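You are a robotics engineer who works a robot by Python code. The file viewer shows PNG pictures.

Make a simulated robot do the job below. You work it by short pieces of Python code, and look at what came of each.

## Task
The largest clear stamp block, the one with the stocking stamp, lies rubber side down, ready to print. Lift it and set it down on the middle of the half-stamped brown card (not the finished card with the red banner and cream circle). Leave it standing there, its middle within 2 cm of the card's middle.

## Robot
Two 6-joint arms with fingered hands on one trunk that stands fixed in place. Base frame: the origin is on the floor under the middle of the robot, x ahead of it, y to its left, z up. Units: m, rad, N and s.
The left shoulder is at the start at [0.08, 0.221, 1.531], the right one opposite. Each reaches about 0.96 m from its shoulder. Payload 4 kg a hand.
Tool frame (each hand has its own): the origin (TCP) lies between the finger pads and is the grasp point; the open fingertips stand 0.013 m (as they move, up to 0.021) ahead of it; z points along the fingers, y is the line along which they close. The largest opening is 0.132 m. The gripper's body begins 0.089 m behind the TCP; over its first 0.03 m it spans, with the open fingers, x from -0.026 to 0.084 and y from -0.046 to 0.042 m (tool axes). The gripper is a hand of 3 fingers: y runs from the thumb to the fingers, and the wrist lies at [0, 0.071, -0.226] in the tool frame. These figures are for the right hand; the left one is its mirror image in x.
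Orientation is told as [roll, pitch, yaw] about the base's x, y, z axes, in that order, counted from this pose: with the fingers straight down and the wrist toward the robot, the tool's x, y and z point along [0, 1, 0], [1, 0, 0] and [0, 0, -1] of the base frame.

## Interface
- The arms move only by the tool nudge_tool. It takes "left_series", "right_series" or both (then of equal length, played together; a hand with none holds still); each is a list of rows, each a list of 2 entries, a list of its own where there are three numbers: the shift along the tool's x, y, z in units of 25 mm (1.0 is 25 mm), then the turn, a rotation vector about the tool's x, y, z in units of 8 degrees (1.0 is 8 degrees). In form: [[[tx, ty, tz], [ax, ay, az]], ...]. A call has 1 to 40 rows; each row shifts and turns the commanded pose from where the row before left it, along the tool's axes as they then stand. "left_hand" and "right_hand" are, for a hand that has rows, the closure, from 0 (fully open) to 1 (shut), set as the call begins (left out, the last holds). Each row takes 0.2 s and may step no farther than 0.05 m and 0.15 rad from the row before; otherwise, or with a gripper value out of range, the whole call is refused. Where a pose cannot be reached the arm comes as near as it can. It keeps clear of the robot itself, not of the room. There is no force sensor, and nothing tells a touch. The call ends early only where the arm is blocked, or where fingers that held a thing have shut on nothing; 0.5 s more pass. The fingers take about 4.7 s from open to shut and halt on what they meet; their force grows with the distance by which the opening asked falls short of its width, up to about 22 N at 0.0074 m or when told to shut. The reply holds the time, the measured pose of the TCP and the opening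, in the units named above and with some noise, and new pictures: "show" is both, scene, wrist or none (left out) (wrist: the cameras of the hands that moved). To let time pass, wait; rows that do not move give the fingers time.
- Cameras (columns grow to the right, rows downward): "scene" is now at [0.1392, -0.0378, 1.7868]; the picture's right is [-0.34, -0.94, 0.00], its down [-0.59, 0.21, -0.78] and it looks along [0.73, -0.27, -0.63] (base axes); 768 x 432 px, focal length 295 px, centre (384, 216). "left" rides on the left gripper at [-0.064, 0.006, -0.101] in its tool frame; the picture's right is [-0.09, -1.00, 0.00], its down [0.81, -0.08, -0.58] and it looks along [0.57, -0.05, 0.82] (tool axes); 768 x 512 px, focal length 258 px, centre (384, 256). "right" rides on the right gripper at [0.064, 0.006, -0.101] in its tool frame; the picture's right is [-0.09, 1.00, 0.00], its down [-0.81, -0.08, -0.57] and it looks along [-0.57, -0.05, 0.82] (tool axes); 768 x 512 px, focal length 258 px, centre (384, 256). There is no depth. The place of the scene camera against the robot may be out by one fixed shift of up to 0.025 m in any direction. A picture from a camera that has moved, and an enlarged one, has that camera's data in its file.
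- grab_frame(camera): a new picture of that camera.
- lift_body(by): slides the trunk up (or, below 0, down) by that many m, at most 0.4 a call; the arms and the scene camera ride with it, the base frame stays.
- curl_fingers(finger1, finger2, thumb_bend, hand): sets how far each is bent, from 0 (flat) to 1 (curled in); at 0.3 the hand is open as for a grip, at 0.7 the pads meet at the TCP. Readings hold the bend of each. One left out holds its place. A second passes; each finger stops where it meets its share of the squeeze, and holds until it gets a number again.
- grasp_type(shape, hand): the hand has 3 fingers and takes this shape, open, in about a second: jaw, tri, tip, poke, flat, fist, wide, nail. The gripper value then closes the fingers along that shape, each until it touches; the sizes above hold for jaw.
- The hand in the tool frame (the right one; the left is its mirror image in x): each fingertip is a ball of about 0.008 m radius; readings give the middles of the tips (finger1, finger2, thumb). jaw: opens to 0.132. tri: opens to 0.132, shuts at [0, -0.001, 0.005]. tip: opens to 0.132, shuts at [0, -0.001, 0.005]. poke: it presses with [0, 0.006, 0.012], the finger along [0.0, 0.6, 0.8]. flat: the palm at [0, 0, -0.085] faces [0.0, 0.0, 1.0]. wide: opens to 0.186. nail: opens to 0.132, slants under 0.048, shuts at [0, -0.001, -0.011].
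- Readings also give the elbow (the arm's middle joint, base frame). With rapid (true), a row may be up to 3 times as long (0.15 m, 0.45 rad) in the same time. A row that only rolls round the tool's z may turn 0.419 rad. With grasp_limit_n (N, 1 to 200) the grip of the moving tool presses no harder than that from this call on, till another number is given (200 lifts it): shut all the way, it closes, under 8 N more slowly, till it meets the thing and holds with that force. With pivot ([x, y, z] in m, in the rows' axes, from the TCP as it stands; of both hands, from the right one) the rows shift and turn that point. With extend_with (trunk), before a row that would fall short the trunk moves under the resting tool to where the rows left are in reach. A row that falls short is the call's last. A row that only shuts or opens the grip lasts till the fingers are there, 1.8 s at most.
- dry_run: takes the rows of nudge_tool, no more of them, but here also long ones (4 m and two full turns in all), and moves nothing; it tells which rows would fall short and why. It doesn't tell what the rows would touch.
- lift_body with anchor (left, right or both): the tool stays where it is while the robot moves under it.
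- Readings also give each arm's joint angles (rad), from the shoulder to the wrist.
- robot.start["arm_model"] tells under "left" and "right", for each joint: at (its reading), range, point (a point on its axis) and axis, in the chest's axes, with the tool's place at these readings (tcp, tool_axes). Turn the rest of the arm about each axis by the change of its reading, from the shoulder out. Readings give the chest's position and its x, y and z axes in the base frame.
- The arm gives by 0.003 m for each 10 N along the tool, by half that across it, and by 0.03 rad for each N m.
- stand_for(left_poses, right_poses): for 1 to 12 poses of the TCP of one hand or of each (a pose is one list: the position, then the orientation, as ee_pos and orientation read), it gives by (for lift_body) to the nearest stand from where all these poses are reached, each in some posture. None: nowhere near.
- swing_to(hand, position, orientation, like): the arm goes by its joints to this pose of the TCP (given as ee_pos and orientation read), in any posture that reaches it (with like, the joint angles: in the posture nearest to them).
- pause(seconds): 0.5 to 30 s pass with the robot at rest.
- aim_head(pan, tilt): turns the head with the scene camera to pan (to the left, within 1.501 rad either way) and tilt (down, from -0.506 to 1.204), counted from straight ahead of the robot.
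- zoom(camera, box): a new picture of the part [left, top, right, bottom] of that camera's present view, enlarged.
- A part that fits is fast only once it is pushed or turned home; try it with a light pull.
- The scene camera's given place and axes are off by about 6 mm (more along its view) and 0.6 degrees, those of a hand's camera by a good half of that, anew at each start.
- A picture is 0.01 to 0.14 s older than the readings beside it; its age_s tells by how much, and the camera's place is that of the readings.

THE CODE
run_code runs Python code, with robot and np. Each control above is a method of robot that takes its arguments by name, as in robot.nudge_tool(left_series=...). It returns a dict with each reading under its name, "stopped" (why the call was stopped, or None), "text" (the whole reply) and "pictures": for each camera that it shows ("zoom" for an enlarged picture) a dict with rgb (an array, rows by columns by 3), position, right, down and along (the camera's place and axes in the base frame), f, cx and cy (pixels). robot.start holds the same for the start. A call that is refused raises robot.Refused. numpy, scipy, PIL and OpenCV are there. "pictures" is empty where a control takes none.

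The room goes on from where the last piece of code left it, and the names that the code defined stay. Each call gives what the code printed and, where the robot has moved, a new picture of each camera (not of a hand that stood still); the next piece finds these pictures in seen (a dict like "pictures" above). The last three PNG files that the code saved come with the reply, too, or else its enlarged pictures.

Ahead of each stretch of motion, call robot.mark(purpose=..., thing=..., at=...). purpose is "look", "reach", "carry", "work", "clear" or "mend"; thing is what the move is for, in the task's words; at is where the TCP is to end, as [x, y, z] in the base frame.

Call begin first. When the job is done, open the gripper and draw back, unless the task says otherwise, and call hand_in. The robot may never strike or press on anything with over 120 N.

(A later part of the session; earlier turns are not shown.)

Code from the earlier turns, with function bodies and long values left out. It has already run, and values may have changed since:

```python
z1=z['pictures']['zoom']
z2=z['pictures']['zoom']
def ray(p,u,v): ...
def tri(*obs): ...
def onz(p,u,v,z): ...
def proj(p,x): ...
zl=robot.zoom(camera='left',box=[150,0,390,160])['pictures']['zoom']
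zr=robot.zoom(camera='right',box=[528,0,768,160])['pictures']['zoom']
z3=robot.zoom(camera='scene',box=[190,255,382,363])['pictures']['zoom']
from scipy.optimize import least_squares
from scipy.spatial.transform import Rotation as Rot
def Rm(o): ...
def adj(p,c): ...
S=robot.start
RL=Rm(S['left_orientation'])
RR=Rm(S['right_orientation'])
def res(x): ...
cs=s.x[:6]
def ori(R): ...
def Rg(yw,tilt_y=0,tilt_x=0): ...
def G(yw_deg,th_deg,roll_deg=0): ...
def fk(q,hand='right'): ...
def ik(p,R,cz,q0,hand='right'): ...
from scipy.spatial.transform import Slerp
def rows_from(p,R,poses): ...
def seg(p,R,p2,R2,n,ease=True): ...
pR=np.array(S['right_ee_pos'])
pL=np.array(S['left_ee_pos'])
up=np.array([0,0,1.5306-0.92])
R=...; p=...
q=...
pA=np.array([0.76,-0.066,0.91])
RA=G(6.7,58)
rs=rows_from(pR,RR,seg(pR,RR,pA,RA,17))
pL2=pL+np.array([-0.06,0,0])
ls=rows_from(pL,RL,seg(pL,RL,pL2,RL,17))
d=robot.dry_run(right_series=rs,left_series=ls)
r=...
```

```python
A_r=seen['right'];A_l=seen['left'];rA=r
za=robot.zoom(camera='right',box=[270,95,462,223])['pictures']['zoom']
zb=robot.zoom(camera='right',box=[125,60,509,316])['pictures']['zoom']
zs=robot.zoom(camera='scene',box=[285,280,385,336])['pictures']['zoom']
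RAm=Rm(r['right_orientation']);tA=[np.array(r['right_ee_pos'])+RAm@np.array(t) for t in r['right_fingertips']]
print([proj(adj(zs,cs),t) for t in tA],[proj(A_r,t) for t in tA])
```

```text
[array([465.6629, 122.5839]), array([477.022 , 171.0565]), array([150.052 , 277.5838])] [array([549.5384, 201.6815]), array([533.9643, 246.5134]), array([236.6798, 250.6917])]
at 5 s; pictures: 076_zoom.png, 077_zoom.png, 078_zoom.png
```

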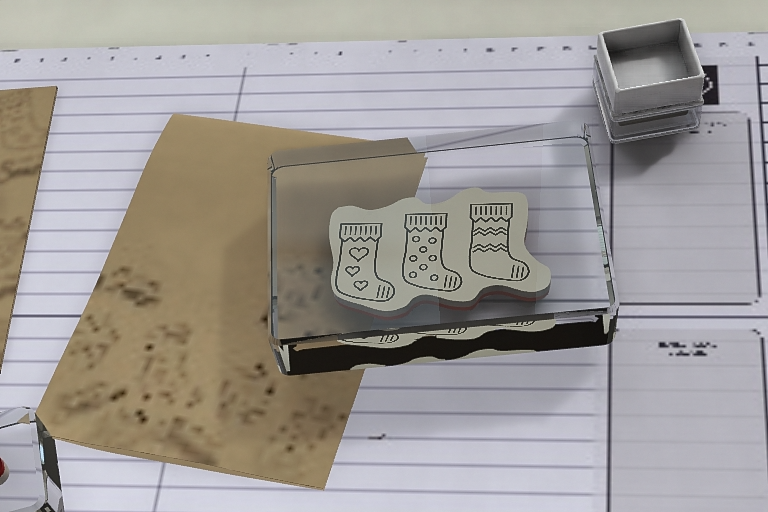

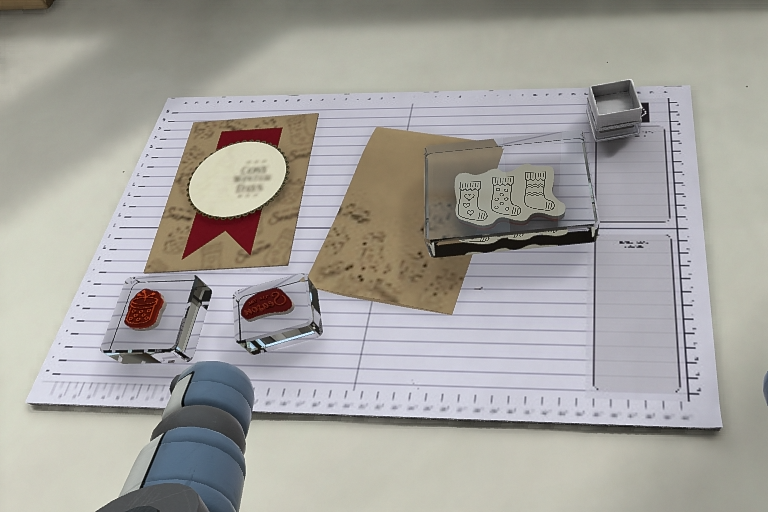

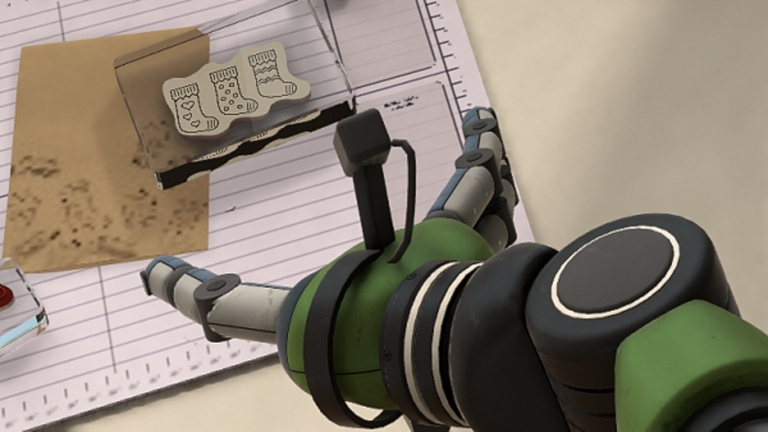

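```python
robot.mark(purpose='reach',thing='largest clear stamp block (stocking stamp)',at=[float(v) for v in pA])
r=robot.lift_body(by=-0.4,anchor='right');print(r['text'])
if r['stopped'] is None and abs(r['chest position'][2]-1.131)<0.02 and np.linalg.norm(np.array(r['right_ee_pos'])-pA)<0.02:
    r=robot.lift_body(by=float(0.915-r['chest position'][2]),anchor='right');print(r['text'])
```

```text
clock: 11.4
left_ee_pos: [0.5451, 0.2205, 0.552]
left_orientation: [-0.001, -0.498, 0.0]
left_finger_gap: 0.1321
left_shape: jaw
left_bend: [0.3, 0.3, 0.3]
left_fingertips: [[-0.0125, 0.0743, 0.0054], [0.012, 0.0748, 0.0043], [-0.0005, -0.0756, 0.0041]]
left_joint angles: [0.0, 0.094, 0.0, 1.655, 0.0, -1.946, 0.0]
left_elbow: [0.1553, 0.2209, 0.7624]
right_ee_pos: [0.7568, -0.064, 0.9143]
right_orientation: [1.015, -0.005, -1.459]
right_finger_gap: 0.1316
right_shape: jaw
right_bend: [0.3, 0.3, 0.3]
right_fingertips: [[0.0123, 0.0738, 0.0049], [-0.0116, 0.0728, 0.0051], [0.0, -0.0752, 0.0045]]
right_joint angles: [-0.131, 0.529, 0.0, 1.799, 0.698, -1.367, 1.408]
right_elbow: [0.3007, -0.1893, 0.8262]
trunk travel left (down, up): [-0.384, 0.456]
chest position: [0.0033, 0.0001, 1.1317]
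chest axes: [[1.0, 0.0, -0.0027], [0.0, 1.0, -0.0002], [0.0027, 0.0002, 1.0]]
head pan, tilt: [-0.347, 0.675]
clock: 15.2
left_ee_pos: [0.5439, 0.2209, 0.3357]
left_orientation: [0.0, -0.5, 0.0]
left_finger_gap: 0.1321
left_shape: jaw
left_bend: [0.3, 0.3, 0.3]
left_fingertips: [[-0.0125, 0.0743, 0.0054], [0.012, 0.0748, 0.0043], [-0.0005, -0.0756, 0.0041]]
left_joint angles: [0.0, 0.094, 0.0, 1.655, 0.0, -1.946, 0.0]
left_elbow: [0.154, 0.2201, 0.5442]
right_ee_pos: [0.7571, -0.0642, 0.9145]
right_orientation: [1.015, -0.005, -1.459]
right_finger_gap: 0.1316
right_shape: jaw
right_bend: [0.3, 0.3, 0.3]
right_fingertips: [[0.0123, 0.0738, 0.0049], [-0.0116, 0.0728, 0.0051], [0.0, -0.0752, 0.0045]]
right_joint angles: [-0.129, 0.969, 0.0, 1.78, 0.688, -1.691, 1.676]
right_elbow: [0.4084, -0.1761, 0.7335]
trunk travel left (down, up): [-0.167, 0.673]
chest position: [0.0029, -0.0004, 0.9148]
chest axes: [[1.0, 0.0, -0.0029], [0.0, 1.0, -0.0003], [0.0029, 0.0003, 1.0]]
head pan, tilt: [-0.347, 0.675]
at 15 s; pictures: scene, left
```

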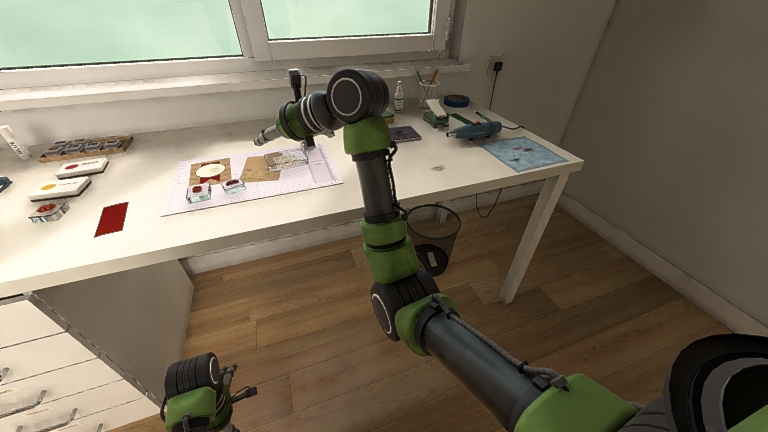

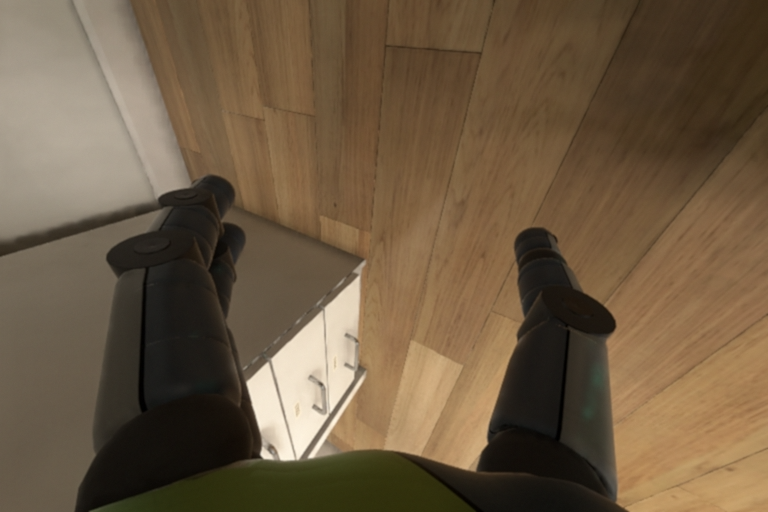

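```python
rB=r
zc=robot.zoom(camera='scene',box=[232,135,328,189])['pictures']['zoom']
zd=robot.zoom(camera='scene',box=[155,115,347,223])['pictures']['zoom']
ze=robot.zoom(camera='right',box=[325,115,445,195])['pictures']['zoom']
```

```text
at 15 s; pictures: 082_zoom.png, 083_zoom.png, 084_zoom.png
```

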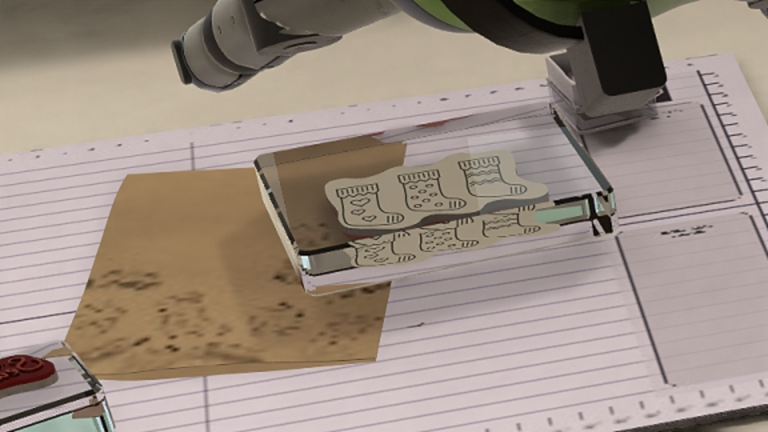

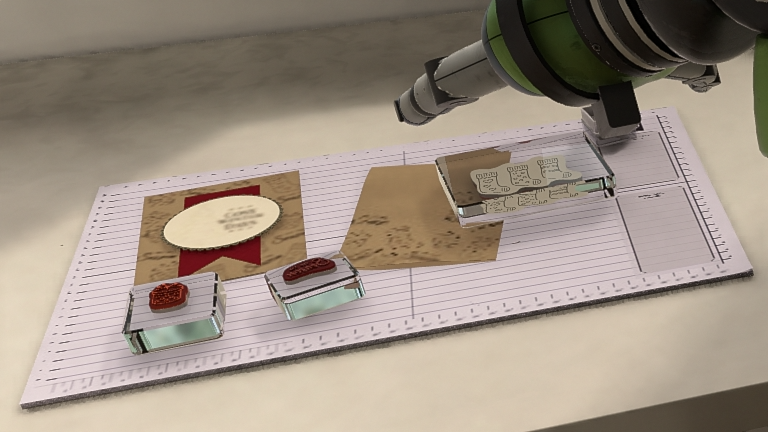

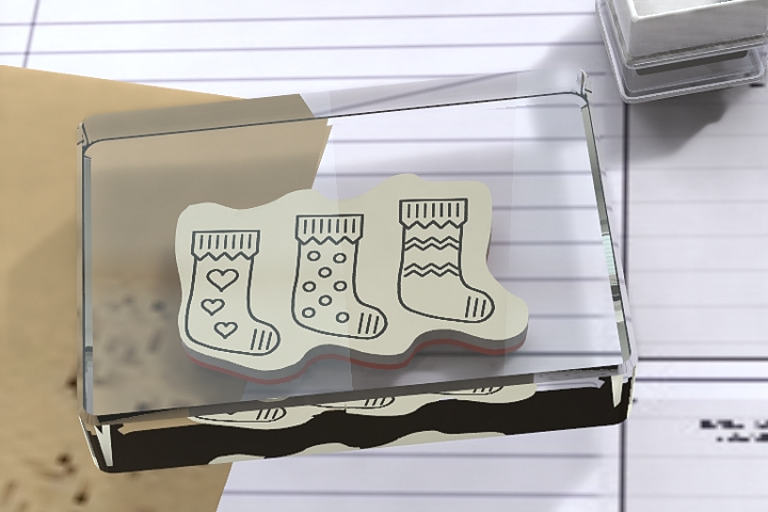

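```python
pts_obs={
'mFL':[(z3,'s',203,144),(z1,'s',121,162),(zb,'r',167,98),(zd,'s',100,186),(zl,'l',165,401)],
'mNL':[(z3,'s',198,384),(zb,'r',26,403),(zd,'s',20,404),(zl,'l',559,505)],
'mFR':[(z3,'s',598,43),(z1,'s',568,48),(zb,'r',690,86),(zd,'s',675,108)],
'mNR':[(z3,'s',662,240),(z1,'s',639,270),(zb,'r',722,427),(zd,'s',753,269),(zr,'r',151,59)],
'fFR':[(zl,'l',103,73),(z1,'s',275,141),(zb,'r',318,113),(zd,'s',299,170)],
'fNR':[(zl,'l',323,48),(z1,'s',299,264),(zb,'r',288,265)],
'fNL':[(zl,'l',380,358),(z1,'s',174,307),(zb,'r',144,272)],
'fFL':[(zl,'l',181,339),(z1,'s',160,177),(zb,'r',194,122),(zd,'s',144,197)],
'cFL':[(z1,'s',333,139),(z2,'s',166,184),(za,'r',172,113),(zc,'s',127,175)],
'cNR':[(z1,'s',443,258),(z2,'s',353,389),(za,'r',324,489),(zc,'s',376,360)],
'mark':[(z2,'s',377,349),(za,'r',378,437),(zc,'s',418,325)]}
bb=lambda u,v:(u/4+230,v/4+100)
edge_obs=[(ze,'r','FT',110,115),(ze,'r','FT',300,93),(ze,'r','LT',77,150),(ze,'r','LT',77,400),(ze,'r','RT',592,90),(ze,'r','RT',636,360),(ze,'r','NT',120,413),(ze,'r','NT',600,368),(ze,'r','NB',120,471),(ze,'r','NB',600,427),
(zc,'s','FT',275,151),(zc,'s','FT',380,134),(zc,'s','NT',320,250),(zc,'s','NT',590,195),(zc,'s','NB',320,295),(zc,'s','NB',595,236),(zc,'s','LT',255,168),(zc,'s','LT',296,255),(zc,'s','RT',556,110),(zc,'s','RT',613,190)]+[(z2,'s',e)+bb(u,v) for e,u,v in[('FT',140,378),('FT',440,265),('FT',860,120),('LT',118,440),('LT',270,840),('NT',310,842),('NT',1050,545),('NB',330,912),('NB',1070,620),('RT',905,150),('RT',1080,510)]]
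def adjc(p,c):
    B=np.array([p['right'],p['down'],p['along']]).T
    return adj(p,np.r_[B@c[:3],B@c[3:]])
def box(b):
    cx,cy,yw,Lb,Wb,zt,zb_=b;ex=np.array([np.cos(yw),np.sin(yw),0]);ey=np.array([-np.sin(yw),np.cos(yw),0])
    c=lambda i,j,z:np.array([cx,cy,z])+i*Wb/2*ex+j*Lb/2*ey
    return {'FT':(c(1,1,zt),c(1,-1,zt)),'NT':(c(-1,1,zt),c(-1,-1,zt)),'LT':(c(1,1,zt),c(-1,1,zt)),'RT':(c(1,-1,zt),c(-1,-1,zt)),'NB':(c(-1,1,zb_),c(-1,-1,zb_))}
names=list(pts_obs)
def views():
    vs=[]
    for p in [o[0] for n in names for o in pts_obs[n]]+[o[0] for o in edge_obs]:
        if not any(np.linalg.norm(p['position']-v)<0.02 for v in vs): vs.append(p['position'])
    return vs
def solve():
    vs=views();nv=len(vs);n=len(names)
    vid=lambda p:int(np.argmin([np.linalg.norm(p['position']-v) for v in vs]))
    def cam(x,p,k):
        c={'s':x[:6],'l':x[6:12],'r':x[12:18]}[k];j=26+2*n+6*vid(p)
        return adjc(p,c+x[j:j+6])
    def f(x):
        r=list(x[:3]/0.014)+list(x[3:6]/0.008)+list(x[6:9]/0.003)+list(x[9:12]/0.005)+list(x[12:15]/0.003)+list(x[15:18]/0.005)
        r+=list((x[26+2*n:].reshape(-1,6)/np.array([.0006]*3+[.0012]*3)).ravel())
        for i,nm in enumerate(names):
            X=np.r_[x[26+2*i:28+2*i],x[18]+(0.0007 if nm[0] in 'fc' else 0)]
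            for p,k,u,v in pts_obs[nm]: r+=list((proj(cam(x,p,k),X)-(u,v))/1.5)
        E=box(x[19:26])
        for p,k,e,u,v in edge_obs:
            c=cam(x,p,k);a,b=proj(c,E[e][0]),proj(c,E[e][1]);d=(b-a)/np.linalg.norm(b-a)
            r.append((d[0]*(v-a[1])-d[1]*(u-a[0]))/2.0)
        return np.array(r)
    x0=np.r_[np.zeros(18),0.744,0.963,-0.042,0.117,0.11,0.08,0.769,0.751,np.concatenate([onz(pts_obs[nm][0][0],*pts_obs[nm][0][2:],0.744)[:2] for nm in names]),np.zeros(6*nv)]
    s=least_squares(f,x0,x_scale=0.01);sd=np.sqrt(np.diag(np.linalg.inv(s.jac.T@s.jac)))
    print('cams',s.x[:18]);print('mat',s.x[18],sd[18]);print('box',s.x[19:26],sd[19:26]);print({nm:s.x[26+2*i:28+2*i] for i,nm in enumerate(names)});print('rms',np.sqrt(np.mean(s.fun**2)),np.abs(s.fun).max(),s.fun[-len(edge_obs):].round(1))
    return s
s2=solve()
Z1=adjc(z1,s2.x[:6]);card=np.array([onz(Z1,u,v,s2.x[18]+.0007) for u,v in[(333,139),(443,127),(443,258),(321,273)]]);print(card,card.mean(0))
```

```text
cams [-0.0022  0.0045  0.0034  0.0088  0.0042 -0.0033  0.0004  0.0024  0.0014
 -0.0021  0.0012 -0.0021  0.0042 -0.0033 -0.0016  0.0028  0.0007  0.0006]
mat 0.7419228596065007 0.0025614228563300046
box [ 0.9697 -0.0361  0.1272  0.1113  0.0828  0.7651  0.7479] [0.0021 0.0013 0.0046 0.0006 0.0007 0.0026 0.0026]
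{'mFL': array([1.0903, 0.2642]), 'mNL': array([0.8116, 0.2636]), 'mFR': array([ 1.0881, -0.1677]), 'mNR': array([ 0.8118, -0.1673]), 'fFR': array([1.0663, 0.1252]), 'fNR': array([0.919 , 0.1142]), 'fNL': array([0.912 , 0.2191]), 'fFL': array([1.0594, 0.23  ]), 'cFL': array([1.0507, 0.0734]), 'cNR': array([ 0.8815, -0.0056]), 'mark': array([ 0.9019, -0.0211])}
rms 0.4778739517280521 1.5549497377388282 [ 0.3 -0.4  1.  -0.6  0.2 -0.3 -1.4  0.3 -0.6  1.2 -0.9  0.9 -0.2  1.1
 -0.7  0.   0.6 -1.2  1.2 -0.1 -0.3 -0.5  0.8  0.6 -0.4  1.   0.2 -0.
  0.1  0.1 -1.1]
[[ 1.0495  0.0724  0.7426]
 [ 1.0282 -0.03    0.7426]
 [ 0.8816 -0.0062  0.7426]
 [ 0.9029  0.0973  0.7426]] [0.9655 0.0334 0.7426]
at 15 s; pictures: none, as the robot has not moved
```

```python
f1=robot.zoom(camera='right',box=[460,180,670,320])['pictures']['zoom']
f2=robot.zoom(camera='right',box=[110,225,320,365])['pictures']['zoom']
f3=robot.zoom(camera='scene',box=[240,95,348,156])['pictures']['zoom']
```

```text
at 15 s; pictures: 085_zoom.png, 086_zoom.png, 087_zoom.png
```

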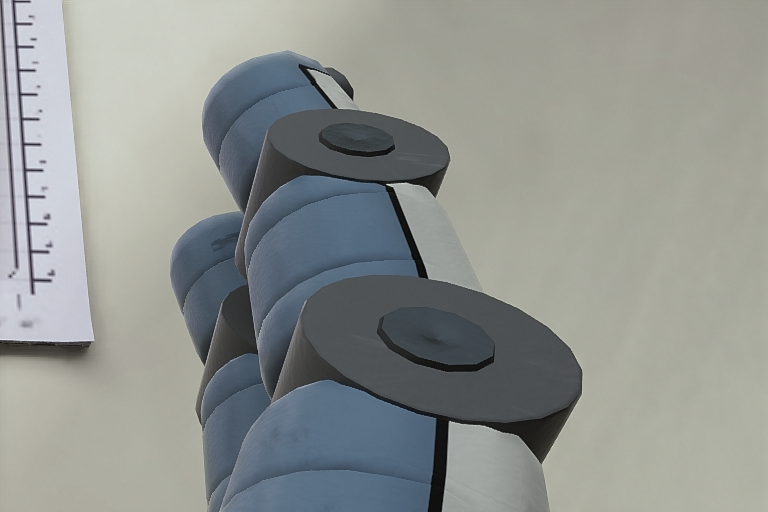

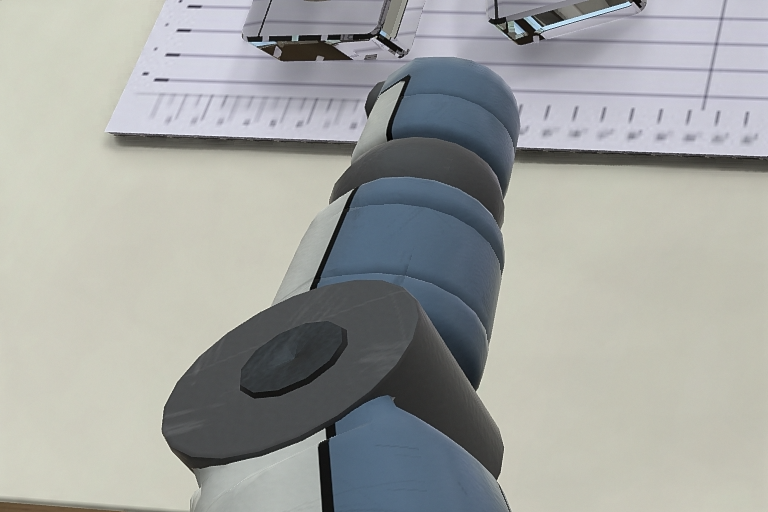

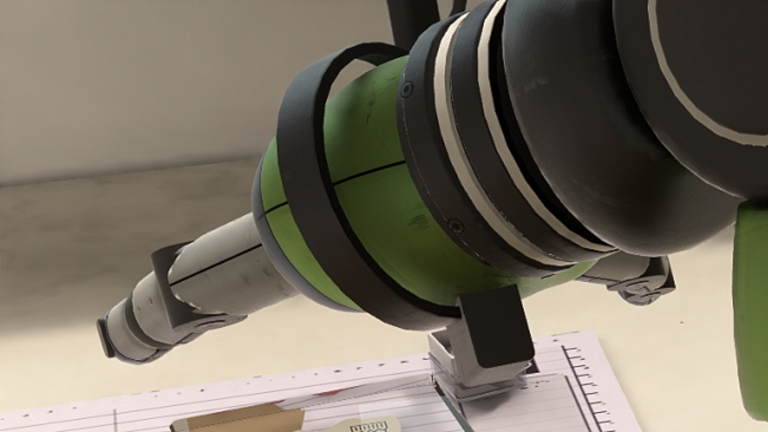

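```python
cS=s2.x[:6];cR=s2.x[12:18]
def toolcam(p,rd,hand='right'):
    R=Rm(rd[hand+'_orientation']);t=np.array(rd[hand+'_ee_pos']);q=dict(p)
    q['position']=R.T@(p['position']-t)
    for k in('right','down','along'):q[k]=R.T@p[k]
    return q
T3=toolcam(adjc(f3,cS),rB);Ts=toolcam(adjc(zs,cS),rA);T1=toolcam(adjc(f1,cR),rB);T2=toolcam(adjc(f2,cR),rB)
print('f1 distal disc',tri((T1,357,137),(Ts,480,126)));print('f1 mid disc',tri((T1,436,335),(Ts,474,159)));print('thumb disc',tri((T2,293,356),(Ts,216,286)))
print('f1 tip',tri((T1,272,120),(Ts,478,122)));print('thumb tip',tri((T2,447,128),(Ts,160,275),(T3,135,335)))
def onplane(p,u,v,ax,val):
    o,d=ray(p,u,v);return o+d*(val-o[ax])/d[ax]
T1n=toolcam(f1,rB);T2n=toolcam(f2,rB)
for T1_,T2_ in((T1,T2),(T1n,T2n)):
    print('planes',onplane(T1_,272,120,0,0.012),onplane(T1_,232,272,0,-0.012),onplane(T1_,357,137,0,0.022),onplane(T1_,436,335,0,0.023),onplane(T2_,447,128,0,0),onplane(T2_,293,356,0,0.015))
for y in(-0.02,0,0.02,0.04):
    print(y,[onplane(T3,u,v,1,y) for u,v in[(482,369),(535,360),(517,287),(420,331),(540,277)]], proj(Ts,onplane(T3,508,365,1,y)))
print(tri((T3,482,369),(Ts,415,430)))
f4=robot.zoom(camera='scene',box=[130,345,280,432])['pictures']['zoom']
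```

```text
f1 distal disc (array([ 0.0174,  0.0717, -0.0103]), [np.float64(2.8229195135534962e-05), np.float64(2.822919513549992e-05)])
f1 mid disc (array([ 0.0179,  0.0598, -0.043 ]), [np.float64(0.00020394972554435263), np.float64(0.00020394972554438088)])
thumb disc (array([ 0.0088, -0.0575, -0.0442]), [np.float64(0.00029894419479245977), np.float64(0.0002989441947924462)])
f1 tip (array([0.0101, 0.0747, 0.0104]), [np.float64(0.0008521355593338518), np.float64(0.000852135559333836)])
thumb tip (array([-0.0016, -0.075 ,  0.0086]), [np.float64(0.0010997401826474693), np.float64(0.0017663999184886277), np.float64(0.0011014470940088796)])
planes [0.012  0.0715 0.0051] [-0.012   0.0728  0.0073] [ 0.022   0.0661 -0.0185] [ 0.023   0.0549 -0.0486] [ 0.     -0.0718  0.0041] [ 0.015  -0.0507 -0.0498]
planes [ 0.012   0.0631 -0.002 ] [-0.012   0.0654  0.0019] [ 0.022   0.0573 -0.0251] [ 0.023  0.047 -0.053] [ 0.     -0.0722 -0.0021] [ 0.015  -0.0514 -0.0537]
-0.02 [array([-0.0573, -0.02  , -0.2166]), array([-0.0641, -0.02  , -0.2706]), array([-0.0514, -0.02  , -0.2722]), array([-0.0385, -0.02  , -0.1522]), array([-0.0536, -0.02  , -0.2929])] [468.5915 644.3137]
0 [array([-0.0435,  0.    , -0.1031]), array([-0.0521,  0.    , -0.1712]), array([-0.0361, -0.    , -0.1731]), array([-0.0199,  0.    , -0.022 ]), array([-0.039 ,  0.    , -0.1993])] [437.3471 449.9605]
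0.02 [array([-0.0298,  0.02  ,  0.0104]), array([-0.0401,  0.02  , -0.0718]), array([-0.0208,  0.02  , -0.0741]), array([-0.0013,  0.02  ,  0.1083]), array([-0.0243,  0.02  , -0.1056])] [412.6205 296.1505]
0.04 [array([-0.016 ,  0.04  ,  0.1238]), array([-0.0281,  0.04  ,  0.0276]), array([-0.0055,  0.04  ,  0.025 ]), array([0.0173, 0.04  , 0.2385]), array([-0.0096,  0.04  , -0.012 ])] [392.5648 171.3957]
(array([-0.0457, -0.0037, -0.1215]), [np.float64(0.0004971635799088301), np.float64(0.0004971635799088393)])
at 15 s; pictures: 088_zoom.png
```

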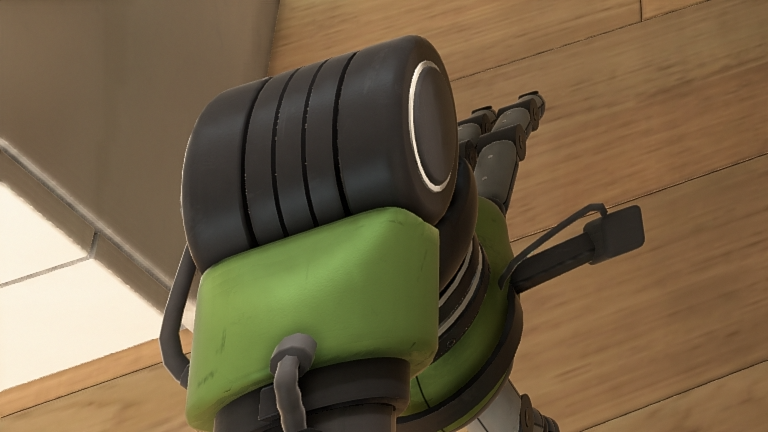

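```python
sil=[(f1,0,[(202,120),(204,101),(215,82),(235,67),(262,56),(288,50),(207,145)]),(f1,1,[(170,265),(174,245),(190,227),(215,215),(238,211),(173,290)]),(f2,2,[(395,70),(417,57),(455,57),(487,65),(510,88),(520,118),(517,145)])]
tips0=np.array([[0.012,0.074,0.005],[-0.012,0.074,0.005],[0,-0.075,0.004]])
def silres(c,rad):
    r=[(rad[0]-0.008)/0.0005,(rad[1]-0.009)/0.0007]
    for p,i,l in sil:
        T=toolcam(adjc(p,c),rB)
        for u,v in l:
            o,d=ray(T,u,v);r.append((np.linalg.norm(np.cross(tips0[i]-o,d))-rad[i//2])/0.0008)
    return r
def solve():
    vs=views();nv=len(vs);n=len(names)
    vid=lambda p:int(np.argmin([np.linalg.norm(p['position']-v) for v in vs]))
    def cam(x,p,k):
        c={'s':x[:6],'l':x[6:12],'r':x[12:18]}[k];j=26+2*n+6*vid(p)
        return adjc(p,c+x[j:j+6])
    def f(x):
        r=list(x[:3]/0.014)+list(x[3:6]/0.008)+list(x[6:9]/0.004)+list(x[9:12]/0.005)+list(x[12:15]/0.004)+list(x[15:18]/0.005)
        r+=list((x[26+2*n:-2].reshape(-1,6)/np.array([.0006]*3+[.0015]*3)).ravel())
        r+=silres(x[12:18],x[-2:])
        for i,nm in enumerate(names):
            X=np.r_[x[26+2*i:28+2*i],x[18]+(0.0007 if nm[0] in 'fc' else 0)]
            for p,k,u,v in pts_obs[nm]: r+=list((proj(cam(x,p,k),X)-(u,v))/1.5)
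        E=box(x[19:26])
        for p,k,e,u,v in edge_obs:
            c=cam(x,p,k);a,b=proj(c,E[e][0]),proj(c,E[e][1]);d=(b-a)/np.linalg.norm(b-a)
            r.append((d[0]*(v-a[1])-d[1]*(u-a[0]))/2.0)
        return np.array(r)
    x0=np.r_[np.zeros(18),0.744,0.963,-0.042,0.117,0.11,0.08,0.769,0.751,np.concatenate([onz(pts_obs[nm][0][0],*pts_obs[nm][0][2:],0.744)[:2] for nm in names]),np.zeros(6*nv),0.008,0.009]
    s=least_squares(f,x0,x_scale=0.01);sd=np.sqrt(np.diag(np.linalg.inv(s.jac.T@s.jac)))
    print('cams',s.x[:18],s.x[-2:]);print('mat',s.x[18],sd[18]);print('box',s.x[19:26],sd[19:26]);print({nm:s.x[26+2*i:28+2*i] for i,nm in enumerate(names)});print('rms',np.sqrt(np.mean(s.fun**2)),np.abs(s.fun).max(),s.fun[-len(edge_obs):].round(1))
    return s
s2=solve();cS=s2.x[:6];cR=s2.x[12:18]
T3=toolcam(adjc(f3,cS),rB);Ts=toolcam(adjc(zs,cS),rA);T1=toolcam(adjc(f1,cR),rB);T2=toolcam(adjc(f2,cR),rB)
print('f1 distal disc',tri((T1,357,137),(Ts,480,126))[0],onplane(T1,357,137,0,0.021));print('f1 mid disc',tri((T1,436,335),(Ts,474,159))[0],onplane(T1,436,335,0,0.022));print('thumb disc',tri((T2,293,356),(Ts,216,286))[0])
def GG(yw,th,rl): return Rot.from_euler('z',np.radians(yw)).as_matrix()@Rot.from_euler('x',-np.radians(rl)).as_matrix()@G(0,th)
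pB=np.array(rB['right_ee_pos']);RB=Rm(rB['right_orientation'])
for th in(60,62,64,66):
    poses=[(np.array([0.93,-0.041,0.81]),GG(7.3,th,4)),(np.array([0.978,-0.035,0.763]),GG(7.3,th,4)),(np.array([0.978,-0.035,0.79]),GG(7.3,th,4)),(np.array([0.972,0.033,0.79]),GG(-1,th,4)),(np.array([0.972,0.033,0.763]),GG(-1,th,4))]
    print(th,robot.dry_run(right_series=rows_from(pB,RB,poses))['text'])
    print([ik(p,R,0.915,[-0.1,1.2,0,0.6,0.8,-1,1])[0][3].round(2) for p,R in poses])
```

```text
cams [-0.0013  0.0023  0.0006  0.0083  0.0028 -0.0046  0.001   0.0049 -0.0006
 -0.0014  0.0008 -0.0035  0.0041 -0.0024 -0.0057  0.0017 -0.0016 -0.0012] [0.0084 0.0093]
mat 0.7460710209641712 0.0017362121996535688
box [ 0.9667 -0.0352  0.1291  0.1111  0.0826  0.7692  0.752 ] [0.0017 0.0009 0.0042 0.0006 0.0007 0.0018 0.0019]
{'mFL': array([1.0866, 0.2648]), 'mNL': array([0.8084, 0.2638]), 'mFR': array([ 1.085 , -0.1662]), 'mNR': array([ 0.8098, -0.1663]), 'fFR': array([1.0628, 0.1261]), 'fNR': array([0.9159, 0.1151]), 'fNL': array([0.9087, 0.2195]), 'fFL': array([1.0557, 0.2306]), 'cFL': array([1.0474, 0.0742]), 'cNR': array([ 0.8787, -0.0049]), 'mark': array([ 0.8991, -0.0204])}
rms 0.47721816327780364 1.5200242523496854 [ 0.3 -0.3  1.  -0.7  0.3 -0.4 -1.4  0.3 -0.6  1.3 -0.9  0.9 -0.2  1.1
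 -0.8 -0.   0.6 -1.1  1.3 -0.1 -0.3 -0.5  0.8  0.6 -0.4  0.9  0.1 -0.1
  0.   0.1 -1.2]
f1 distal disc [ 0.02    0.0705 -0.0154] [ 0.021   0.069  -0.0176]
f1 mid disc [ 0.0206  0.0587 -0.0479] [ 0.022   0.0574 -0.0494]
thumb disc [ 0.0105 -0.058  -0.048 ]
60 every row is in reach
right fingertips at the last pose, as now bent (base frame): [[0.982, -0.04, 0.774], [0.97, -0.041, 0.753], [0.977, 0.108, 0.754]]
[np.float64(0.96), np.float64(0.25), np.float64(0.31), np.float64(0.21), np.float64(0.21)]
62 every row is in reach
right fingertips at the last pose, as now bent (base frame): [[0.982, -0.04, 0.774], [0.97, -0.041, 0.753], [0.977, 0.108, 0.754]]
[np.float64(0.99), np.float64(0.41), np.float64(0.44), np.float64(0.34), np.float64(0.28)]
64 every row is in reach
right fingertips at the last pose, as now bent (base frame): [[0.982, -0.04, 0.774], [0.971, -0.041, 0.753], [0.977, 0.108, 0.754]]
[np.float64(1.01), np.float64(0.49), np.float64(0.51), np.float64(0.44), np.float64(0.41)]
66 every row is in reach
right fingertips at the last pose, as now bent (base frame): [[0.981, -0.04, 0.775], [0.971, -0.041, 0.753], [0.978, 0.108, 0.754]]
[np.float64(1.03), np.float64(0.54), np.float64(0.56), np.float64(0.51), np.float64(0.48)]
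at 15 s; pictures: scene
```

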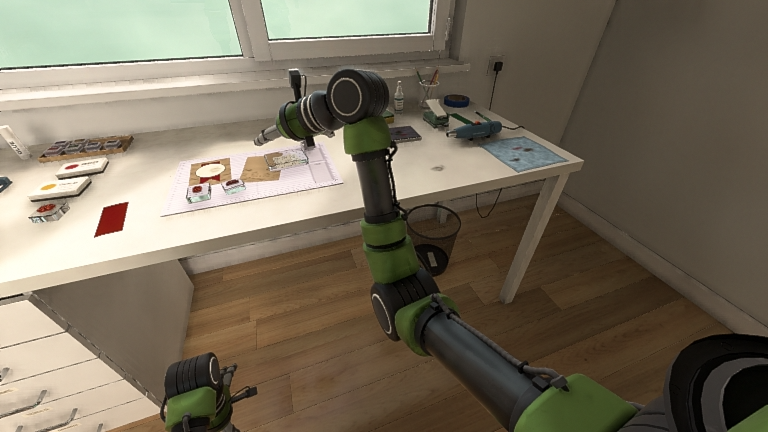

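```python
pC=np.array([0.945,-0.039,0.805]);RC=GG(7.4,62,4)
rs=rows_from(pB,RB,seg(pB,RB,pC,RC,11))
robot.mark(purpose='reach',thing='largest clear stamp block (stocking stamp)',at=[float(v) for v in pC])
rC=robot.nudge_tool(right_series=rs,right_hand=0.0)
def brief(r):
    for k in('stopped','clock','right_ee_pos','right_orientation','right_finger_gap','right_bend','right_fingertips','right_joint angles','chest position'):print(k,r[k])
brief(rC);print(ori(RC))
g1=robot.zoom(camera='right',box=[150,140,600,440])['pictures']['zoom']
g2=robot.zoom(camera='scene',box=[225,115,353,187])['pictures']['zoom']
```

```text
stopped None
clock 17.8
right_ee_pos [0.9453, -0.0373, 0.8031]
right_orientation [1.082, -0.063, -1.435]
right_finger_gap 0.1316
right_bend [0.3, 0.3, 0.3]
right_fingertips [[0.0123, 0.0738, 0.0049], [-0.0116, 0.0728, 0.0051], [0.0, -0.0752, 0.0045]]
right_joint angles [-0.136, 1.148, 0.0, 0.89, 0.752, -1.131, 1.122]
chest position [0.0033, -0.0003, 0.9148]
[ 1.0821 -0.0698 -1.4416]
at 18 s; pictures: scene, right, 095_zoom.png, 096_zoom.png
```

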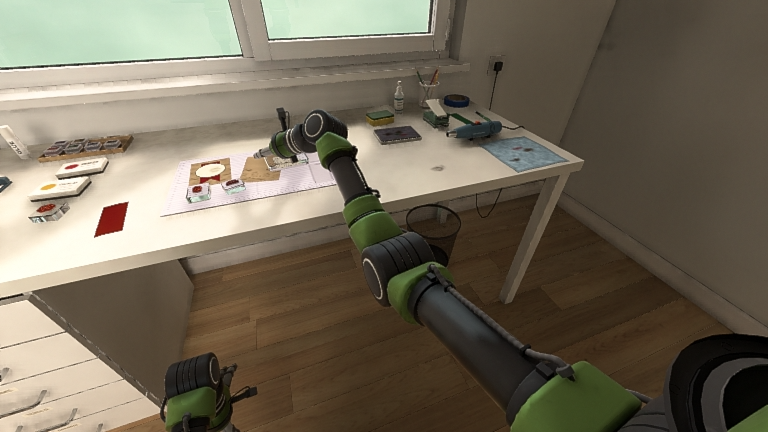

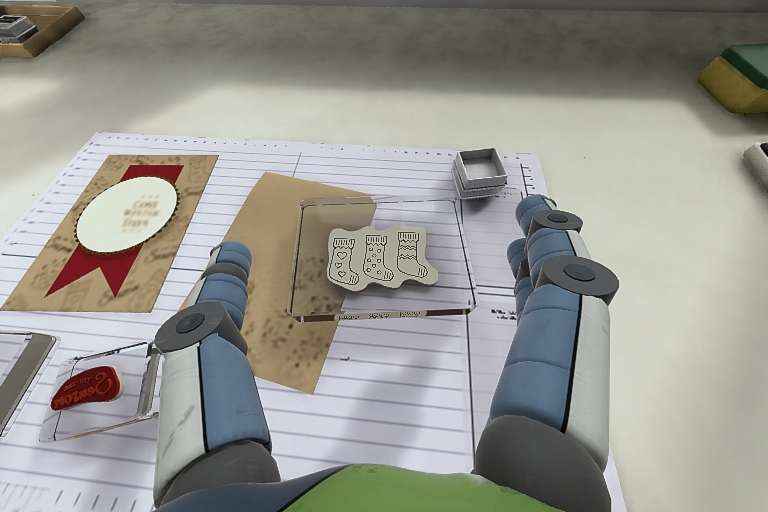

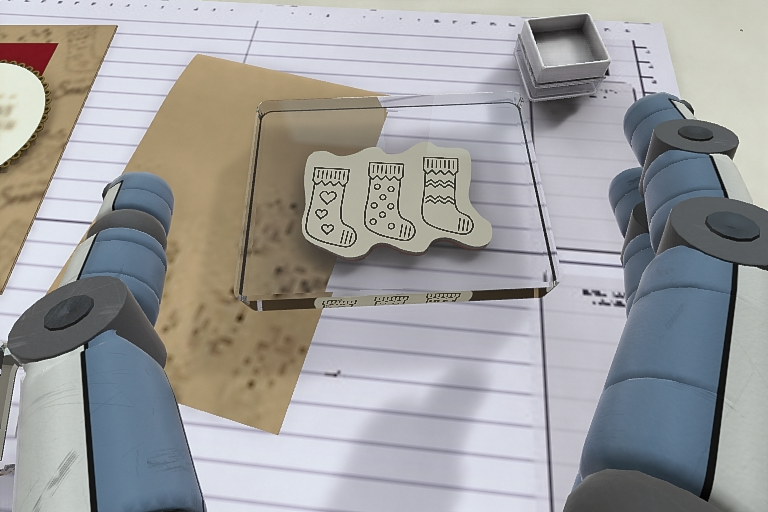

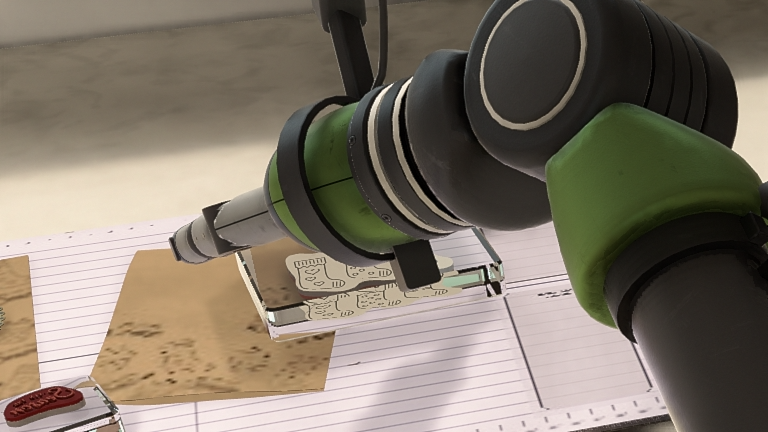

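```python
C_r=seen['right']
pts_obs['cFL'].append((g1,'r',196,54));pts_obs['cNR'].append((g1,'r',278,434));pts_obs['mark'].append((g1,'r',334,374));pts_obs['fFR'].append((g1,'r',116,25));pts_obs['mFR'].append((g1,'r',663,23))
edge_obs+=[(g1,'r','FT',280,100),(g1,'r','FT',370,96),(g1,'r','LT',254,115),(g1,'r','LT',235,285),(g1,'r','RT',526,110),(g1,'r','RT',559,278),(g1,'r','NT',270,299),(g1,'r','NT',530,288),(g1,'r','NB',270,310),(g1,'r','NB',530,298)]
s2=solve();cS=s2.x[:6];cR=s2.x[12:18]
Z1=adjc(z1,cS);card=np.array([onz(Z1,u,v,s2.x[18]+.0007) for u,v in[(333,139),(443,127),(443,258),(321,273)]]);print(card,card.mean(0))
G1=adjc(g1,cR)
print([onz(G1,u,v,s2.x[24]) for u,v in[(256,101),(523,91),(561,287),(233,300)]])
print([RC@t for t in tips0])
```

```text
cams [-0.0008  0.0018  0.0013  0.0081  0.0024 -0.0055  0.0012  0.0047 -0.0007
 -0.0009  0.0011 -0.0039  0.004  -0.0026 -0.0057  0.0002 -0.0011 -0.0008] [0.0084 0.0093]
mat 0.7462229272038216 0.0011784865865207327
box [ 0.9656 -0.0355  0.1307  0.1106  0.0827  0.7699  0.7529] [0.001  0.0007 0.0037 0.0005 0.0005 0.0012 0.0013]
{'mFL': array([1.0857, 0.2643]), 'mNL': array([0.808 , 0.2632]), 'mFR': array([ 1.0852, -0.1662]), 'mNR': array([ 0.8097, -0.1666]), 'fFR': array([1.0625, 0.1258]), 'fNR': array([0.9155, 0.1147]), 'fNL': array([0.9082, 0.2191]), 'fFL': array([1.055 , 0.2301]), 'cFL': array([1.0464, 0.0742]), 'cNR': array([ 0.8786, -0.0051]), 'mark': array([ 0.899 , -0.0206])}
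rms 0.5304010549223452 2.0439955933006275 [ 0.6  0.   1.  -0.3  0.1 -0.3 -2.  -0.1 -0.9  1.2 -0.8  1.1 -0.2  1.
 -0.5  0.2  1.  -0.7  1.3 -0.  -0.5 -0.6  0.7  0.8 -0.1  0.6 -0.1 -0.2
 -0.1 -0.  -1.2 -0.4 -0.5  0.3 -1.9 -0.4  0.4  1.   0.9  0.4 -0.1]
[[ 1.0463  0.0731  0.7469]
 [ 1.0254 -0.0292  0.7469]
 [ 0.8791 -0.0058  0.7469]
 [ 0.8999  0.0976  0.7469]] [0.9627 0.0339 0.7469]
[array([0.9999, 0.0251, 0.7699]), array([ 1.0138, -0.0857,  0.7699]), array([ 0.9312, -0.0956,  0.7699]), array([0.9171, 0.0126, 0.7699])]
[array([ 0.0194, -0.0713,  0.0134]), array([ 0.0084, -0.0743, -0.0077]), array([-0.0061,  0.0745, -0.0071])]
at 18 s; pictures: none, as the robot has not moved
```

```python
pG=np.array([0.9763,-0.0345,0.7698]);RG=GG(7.5,63,4)
p0=np.array(rC['right_ee_pos']);R0_=Rm(rC['right_orientation'])
def bez(ps,Ra,Rb,n):
    sl=Slerp([0,1],Rot.from_matrix([Ra,Rb]));out=[]
    for i in range(1,n+1):
        t=i/n;t=min(1,0.3*t+0.7*(3*t*t-2*t**3));q=np.array(ps,float)
        while len(q)>1:q=q[:-1]*(1-t)+q[1:]*t
        out.append((q[0],sl(t).as_matrix()))
    return out
rs=rows_from(p0,R0_,bez([p0,pG+np.array([-0.006,-0.0008,0.022]),pG],R0_,RG,7))
d=robot.dry_run(right_series=rs);print(d['text'])
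robot.mark(purpose='reach',thing='largest clear stamp block (stocking stamp)',at=[float(v) for v in pG])
rG=robot.nudge_tool(right_series=rs);brief(rG);print(ori(RG))
g2=robot.zoom(camera='scene',box=[225,125,353,197])['pictures']['zoom']
```

```text
every row is in reach
right fingertips at the last pose, as now bent (base frame): [[0.996, -0.107, 0.783], [0.985, -0.11, 0.762], [0.971, 0.039, 0.762]]
stopped None
clock 19.7
right_ee_pos [0.977, -0.0369, 0.7688]
right_orientation [1.101, -0.074, -1.444]
right_finger_gap 0.1316
right_bend [0.3, 0.3, 0.3]
right_fingertips [[0.0123, 0.0738, 0.0049], [-0.0116, 0.0728, 0.0051], [0.0, -0.0752, 0.0045]]
right_joint angles [-0.136, 1.251, 0.0, 0.564, 0.838, -0.958, 0.925]
chest position [0.0033, -0.0003, 0.9148]
[ 1.0996 -0.0698 -1.4399]
at 20 s; pictures: scene, right, 100_zoom.png
```

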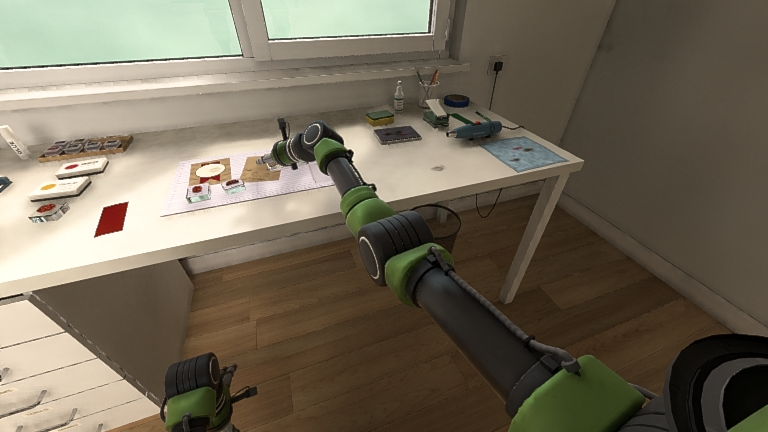

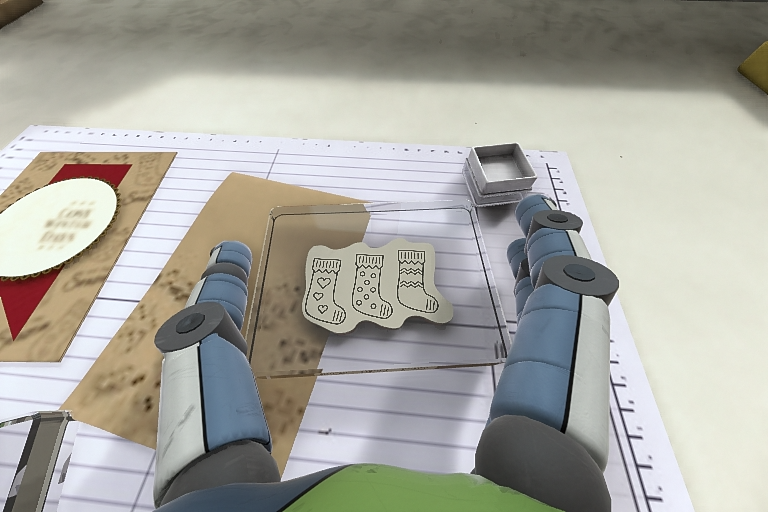

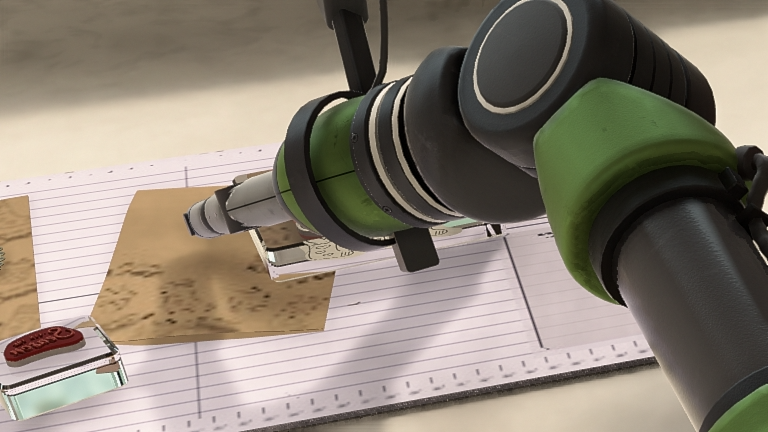

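```python
G_r=seen['right']
p0=np.array(rG['right_ee_pos']);R0_=Rm(rG['right_orientation'])
p1=p0+np.array([0,0.0015,0])
rs=rows_from(p0,R0_,[(p1,R0_)]*7)
robot.mark(purpose='reach',thing='largest clear stamp block (stocking stamp)',at=[float(v) for v in p1])
rH=robot.nudge_tool(right_series=rs,right_hand=0.23);brief(rH)
g2=robot.zoom(camera='scene',box=[235,135,331,189])['pictures']['zoom']
g3=robot.zoom(camera='right',box=[190,160,610,440])['pictures']['zoom']
```

```text
stopped None
clock 22.4
right_ee_pos [0.9753, -0.0336, 0.7696]
right_orientation [1.101, -0.076, -1.444]
right_finger_gap 0.0991
right_bend [0.47, 0.35, 0.39]
right_fingertips [[0.012, 0.0462, 0.0066], [-0.012, 0.0652, 0.0048], [0.0006, -0.0578, 0.0052]]
right_joint angles [-0.14, 1.248, 0.0, 0.572, 0.833, -0.958, 0.932]
chest position [0.0034, -0.0003, 0.9148]
at 22 s; pictures: scene, right, 103_zoom.png, 104_zoom.png
```

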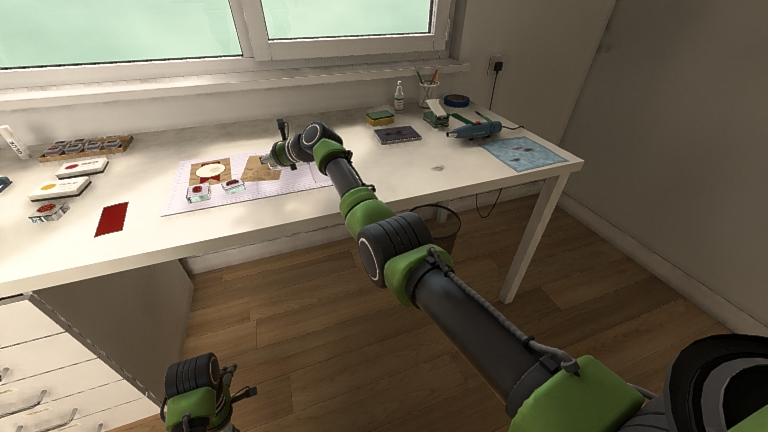

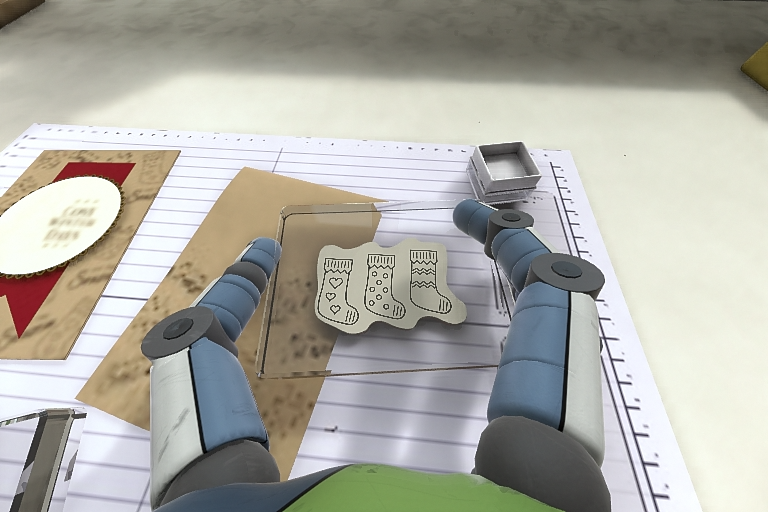

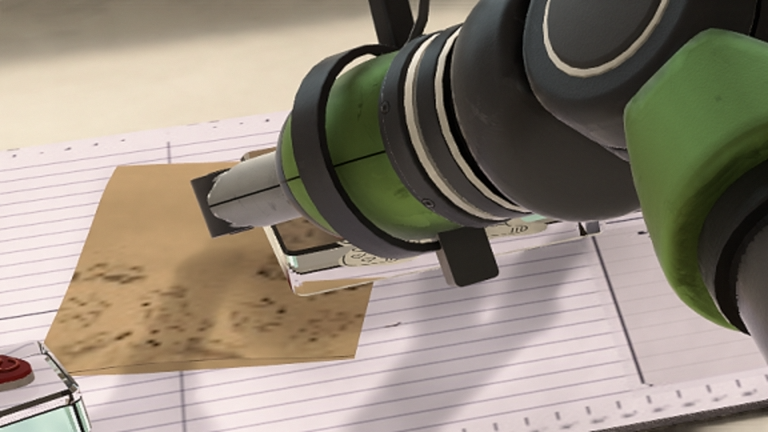

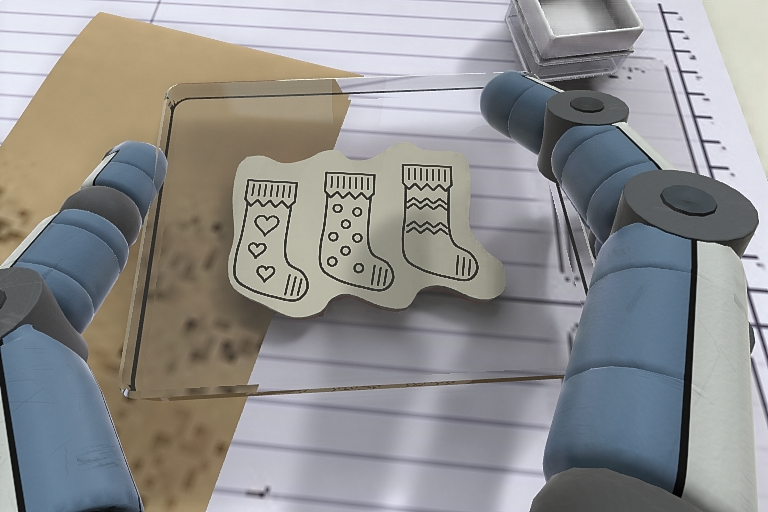

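```python
H_r=seen['right'];g3H=g3
G3=adjc(g3,cR);HH=adjc(H_r,cR)
print('card',onz(G3,99,12,0.747),onz(HH,76,398,0.747),[onz(adjc(g2,cS),u,v,0.747) for u,v in[(117,166),(354,357)]])
print('block',[onz(G3,u,v,0.77) for u,v in[(166,85),(119,392),(490,73),(550,375)]])
p0=np.array(rH['right_ee_pos']);R0_=Rm(rH['right_orientation'])
p1=p0+np.array([0,0,0.025])
rs=rows_from(p0,R0_,seg(p0,R0_,p1,R0_,5))
robot.mark(purpose='carry',thing='largest clear stamp block (stocking stamp)',at=[float(v) for v in p1])
rI=robot.nudge_tool(right_series=rs);brief(rI)
g2=robot.zoom(camera='scene',box=[235,130,331,184])['pictures']['zoom']
g3=robot.zoom(camera='right',box=[190,160,610,440])['pictures']['zoom']
```

```text
card [1.0482 0.0709 0.747 ] [0.9006 0.0977 0.747 ] [array([1.0531, 0.0692, 0.747 ]), array([ 0.8791, -0.0055,  0.747 ])]
block [array([0.9976, 0.0215, 0.77  ]), array([0.9167, 0.009 , 0.77  ]), array([ 1.0095, -0.0728,  0.77  ]), array([ 0.9279, -0.0816,  0.77  ])]
stopped None
clock 24.0
right_ee_pos [0.9773, -0.0341, 0.7954]
right_orientation [1.101, -0.074, -1.444]
right_finger_gap 0.1017
right_bend [0.41, 0.37, 0.39]
right_fingertips [[0.0125, 0.0548, 0.0058], [-0.0119, 0.063, 0.0044], [0.0003, -0.0617, 0.0041]]
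right_joint angles [-0.14, 1.286, 0.0, 0.571, 0.815, -0.983, 0.963]
chest position [0.0032, 0.0008, 0.9149]
at 24 s; pictures: scene, right, 107_zoom.png, 108_zoom.png
```

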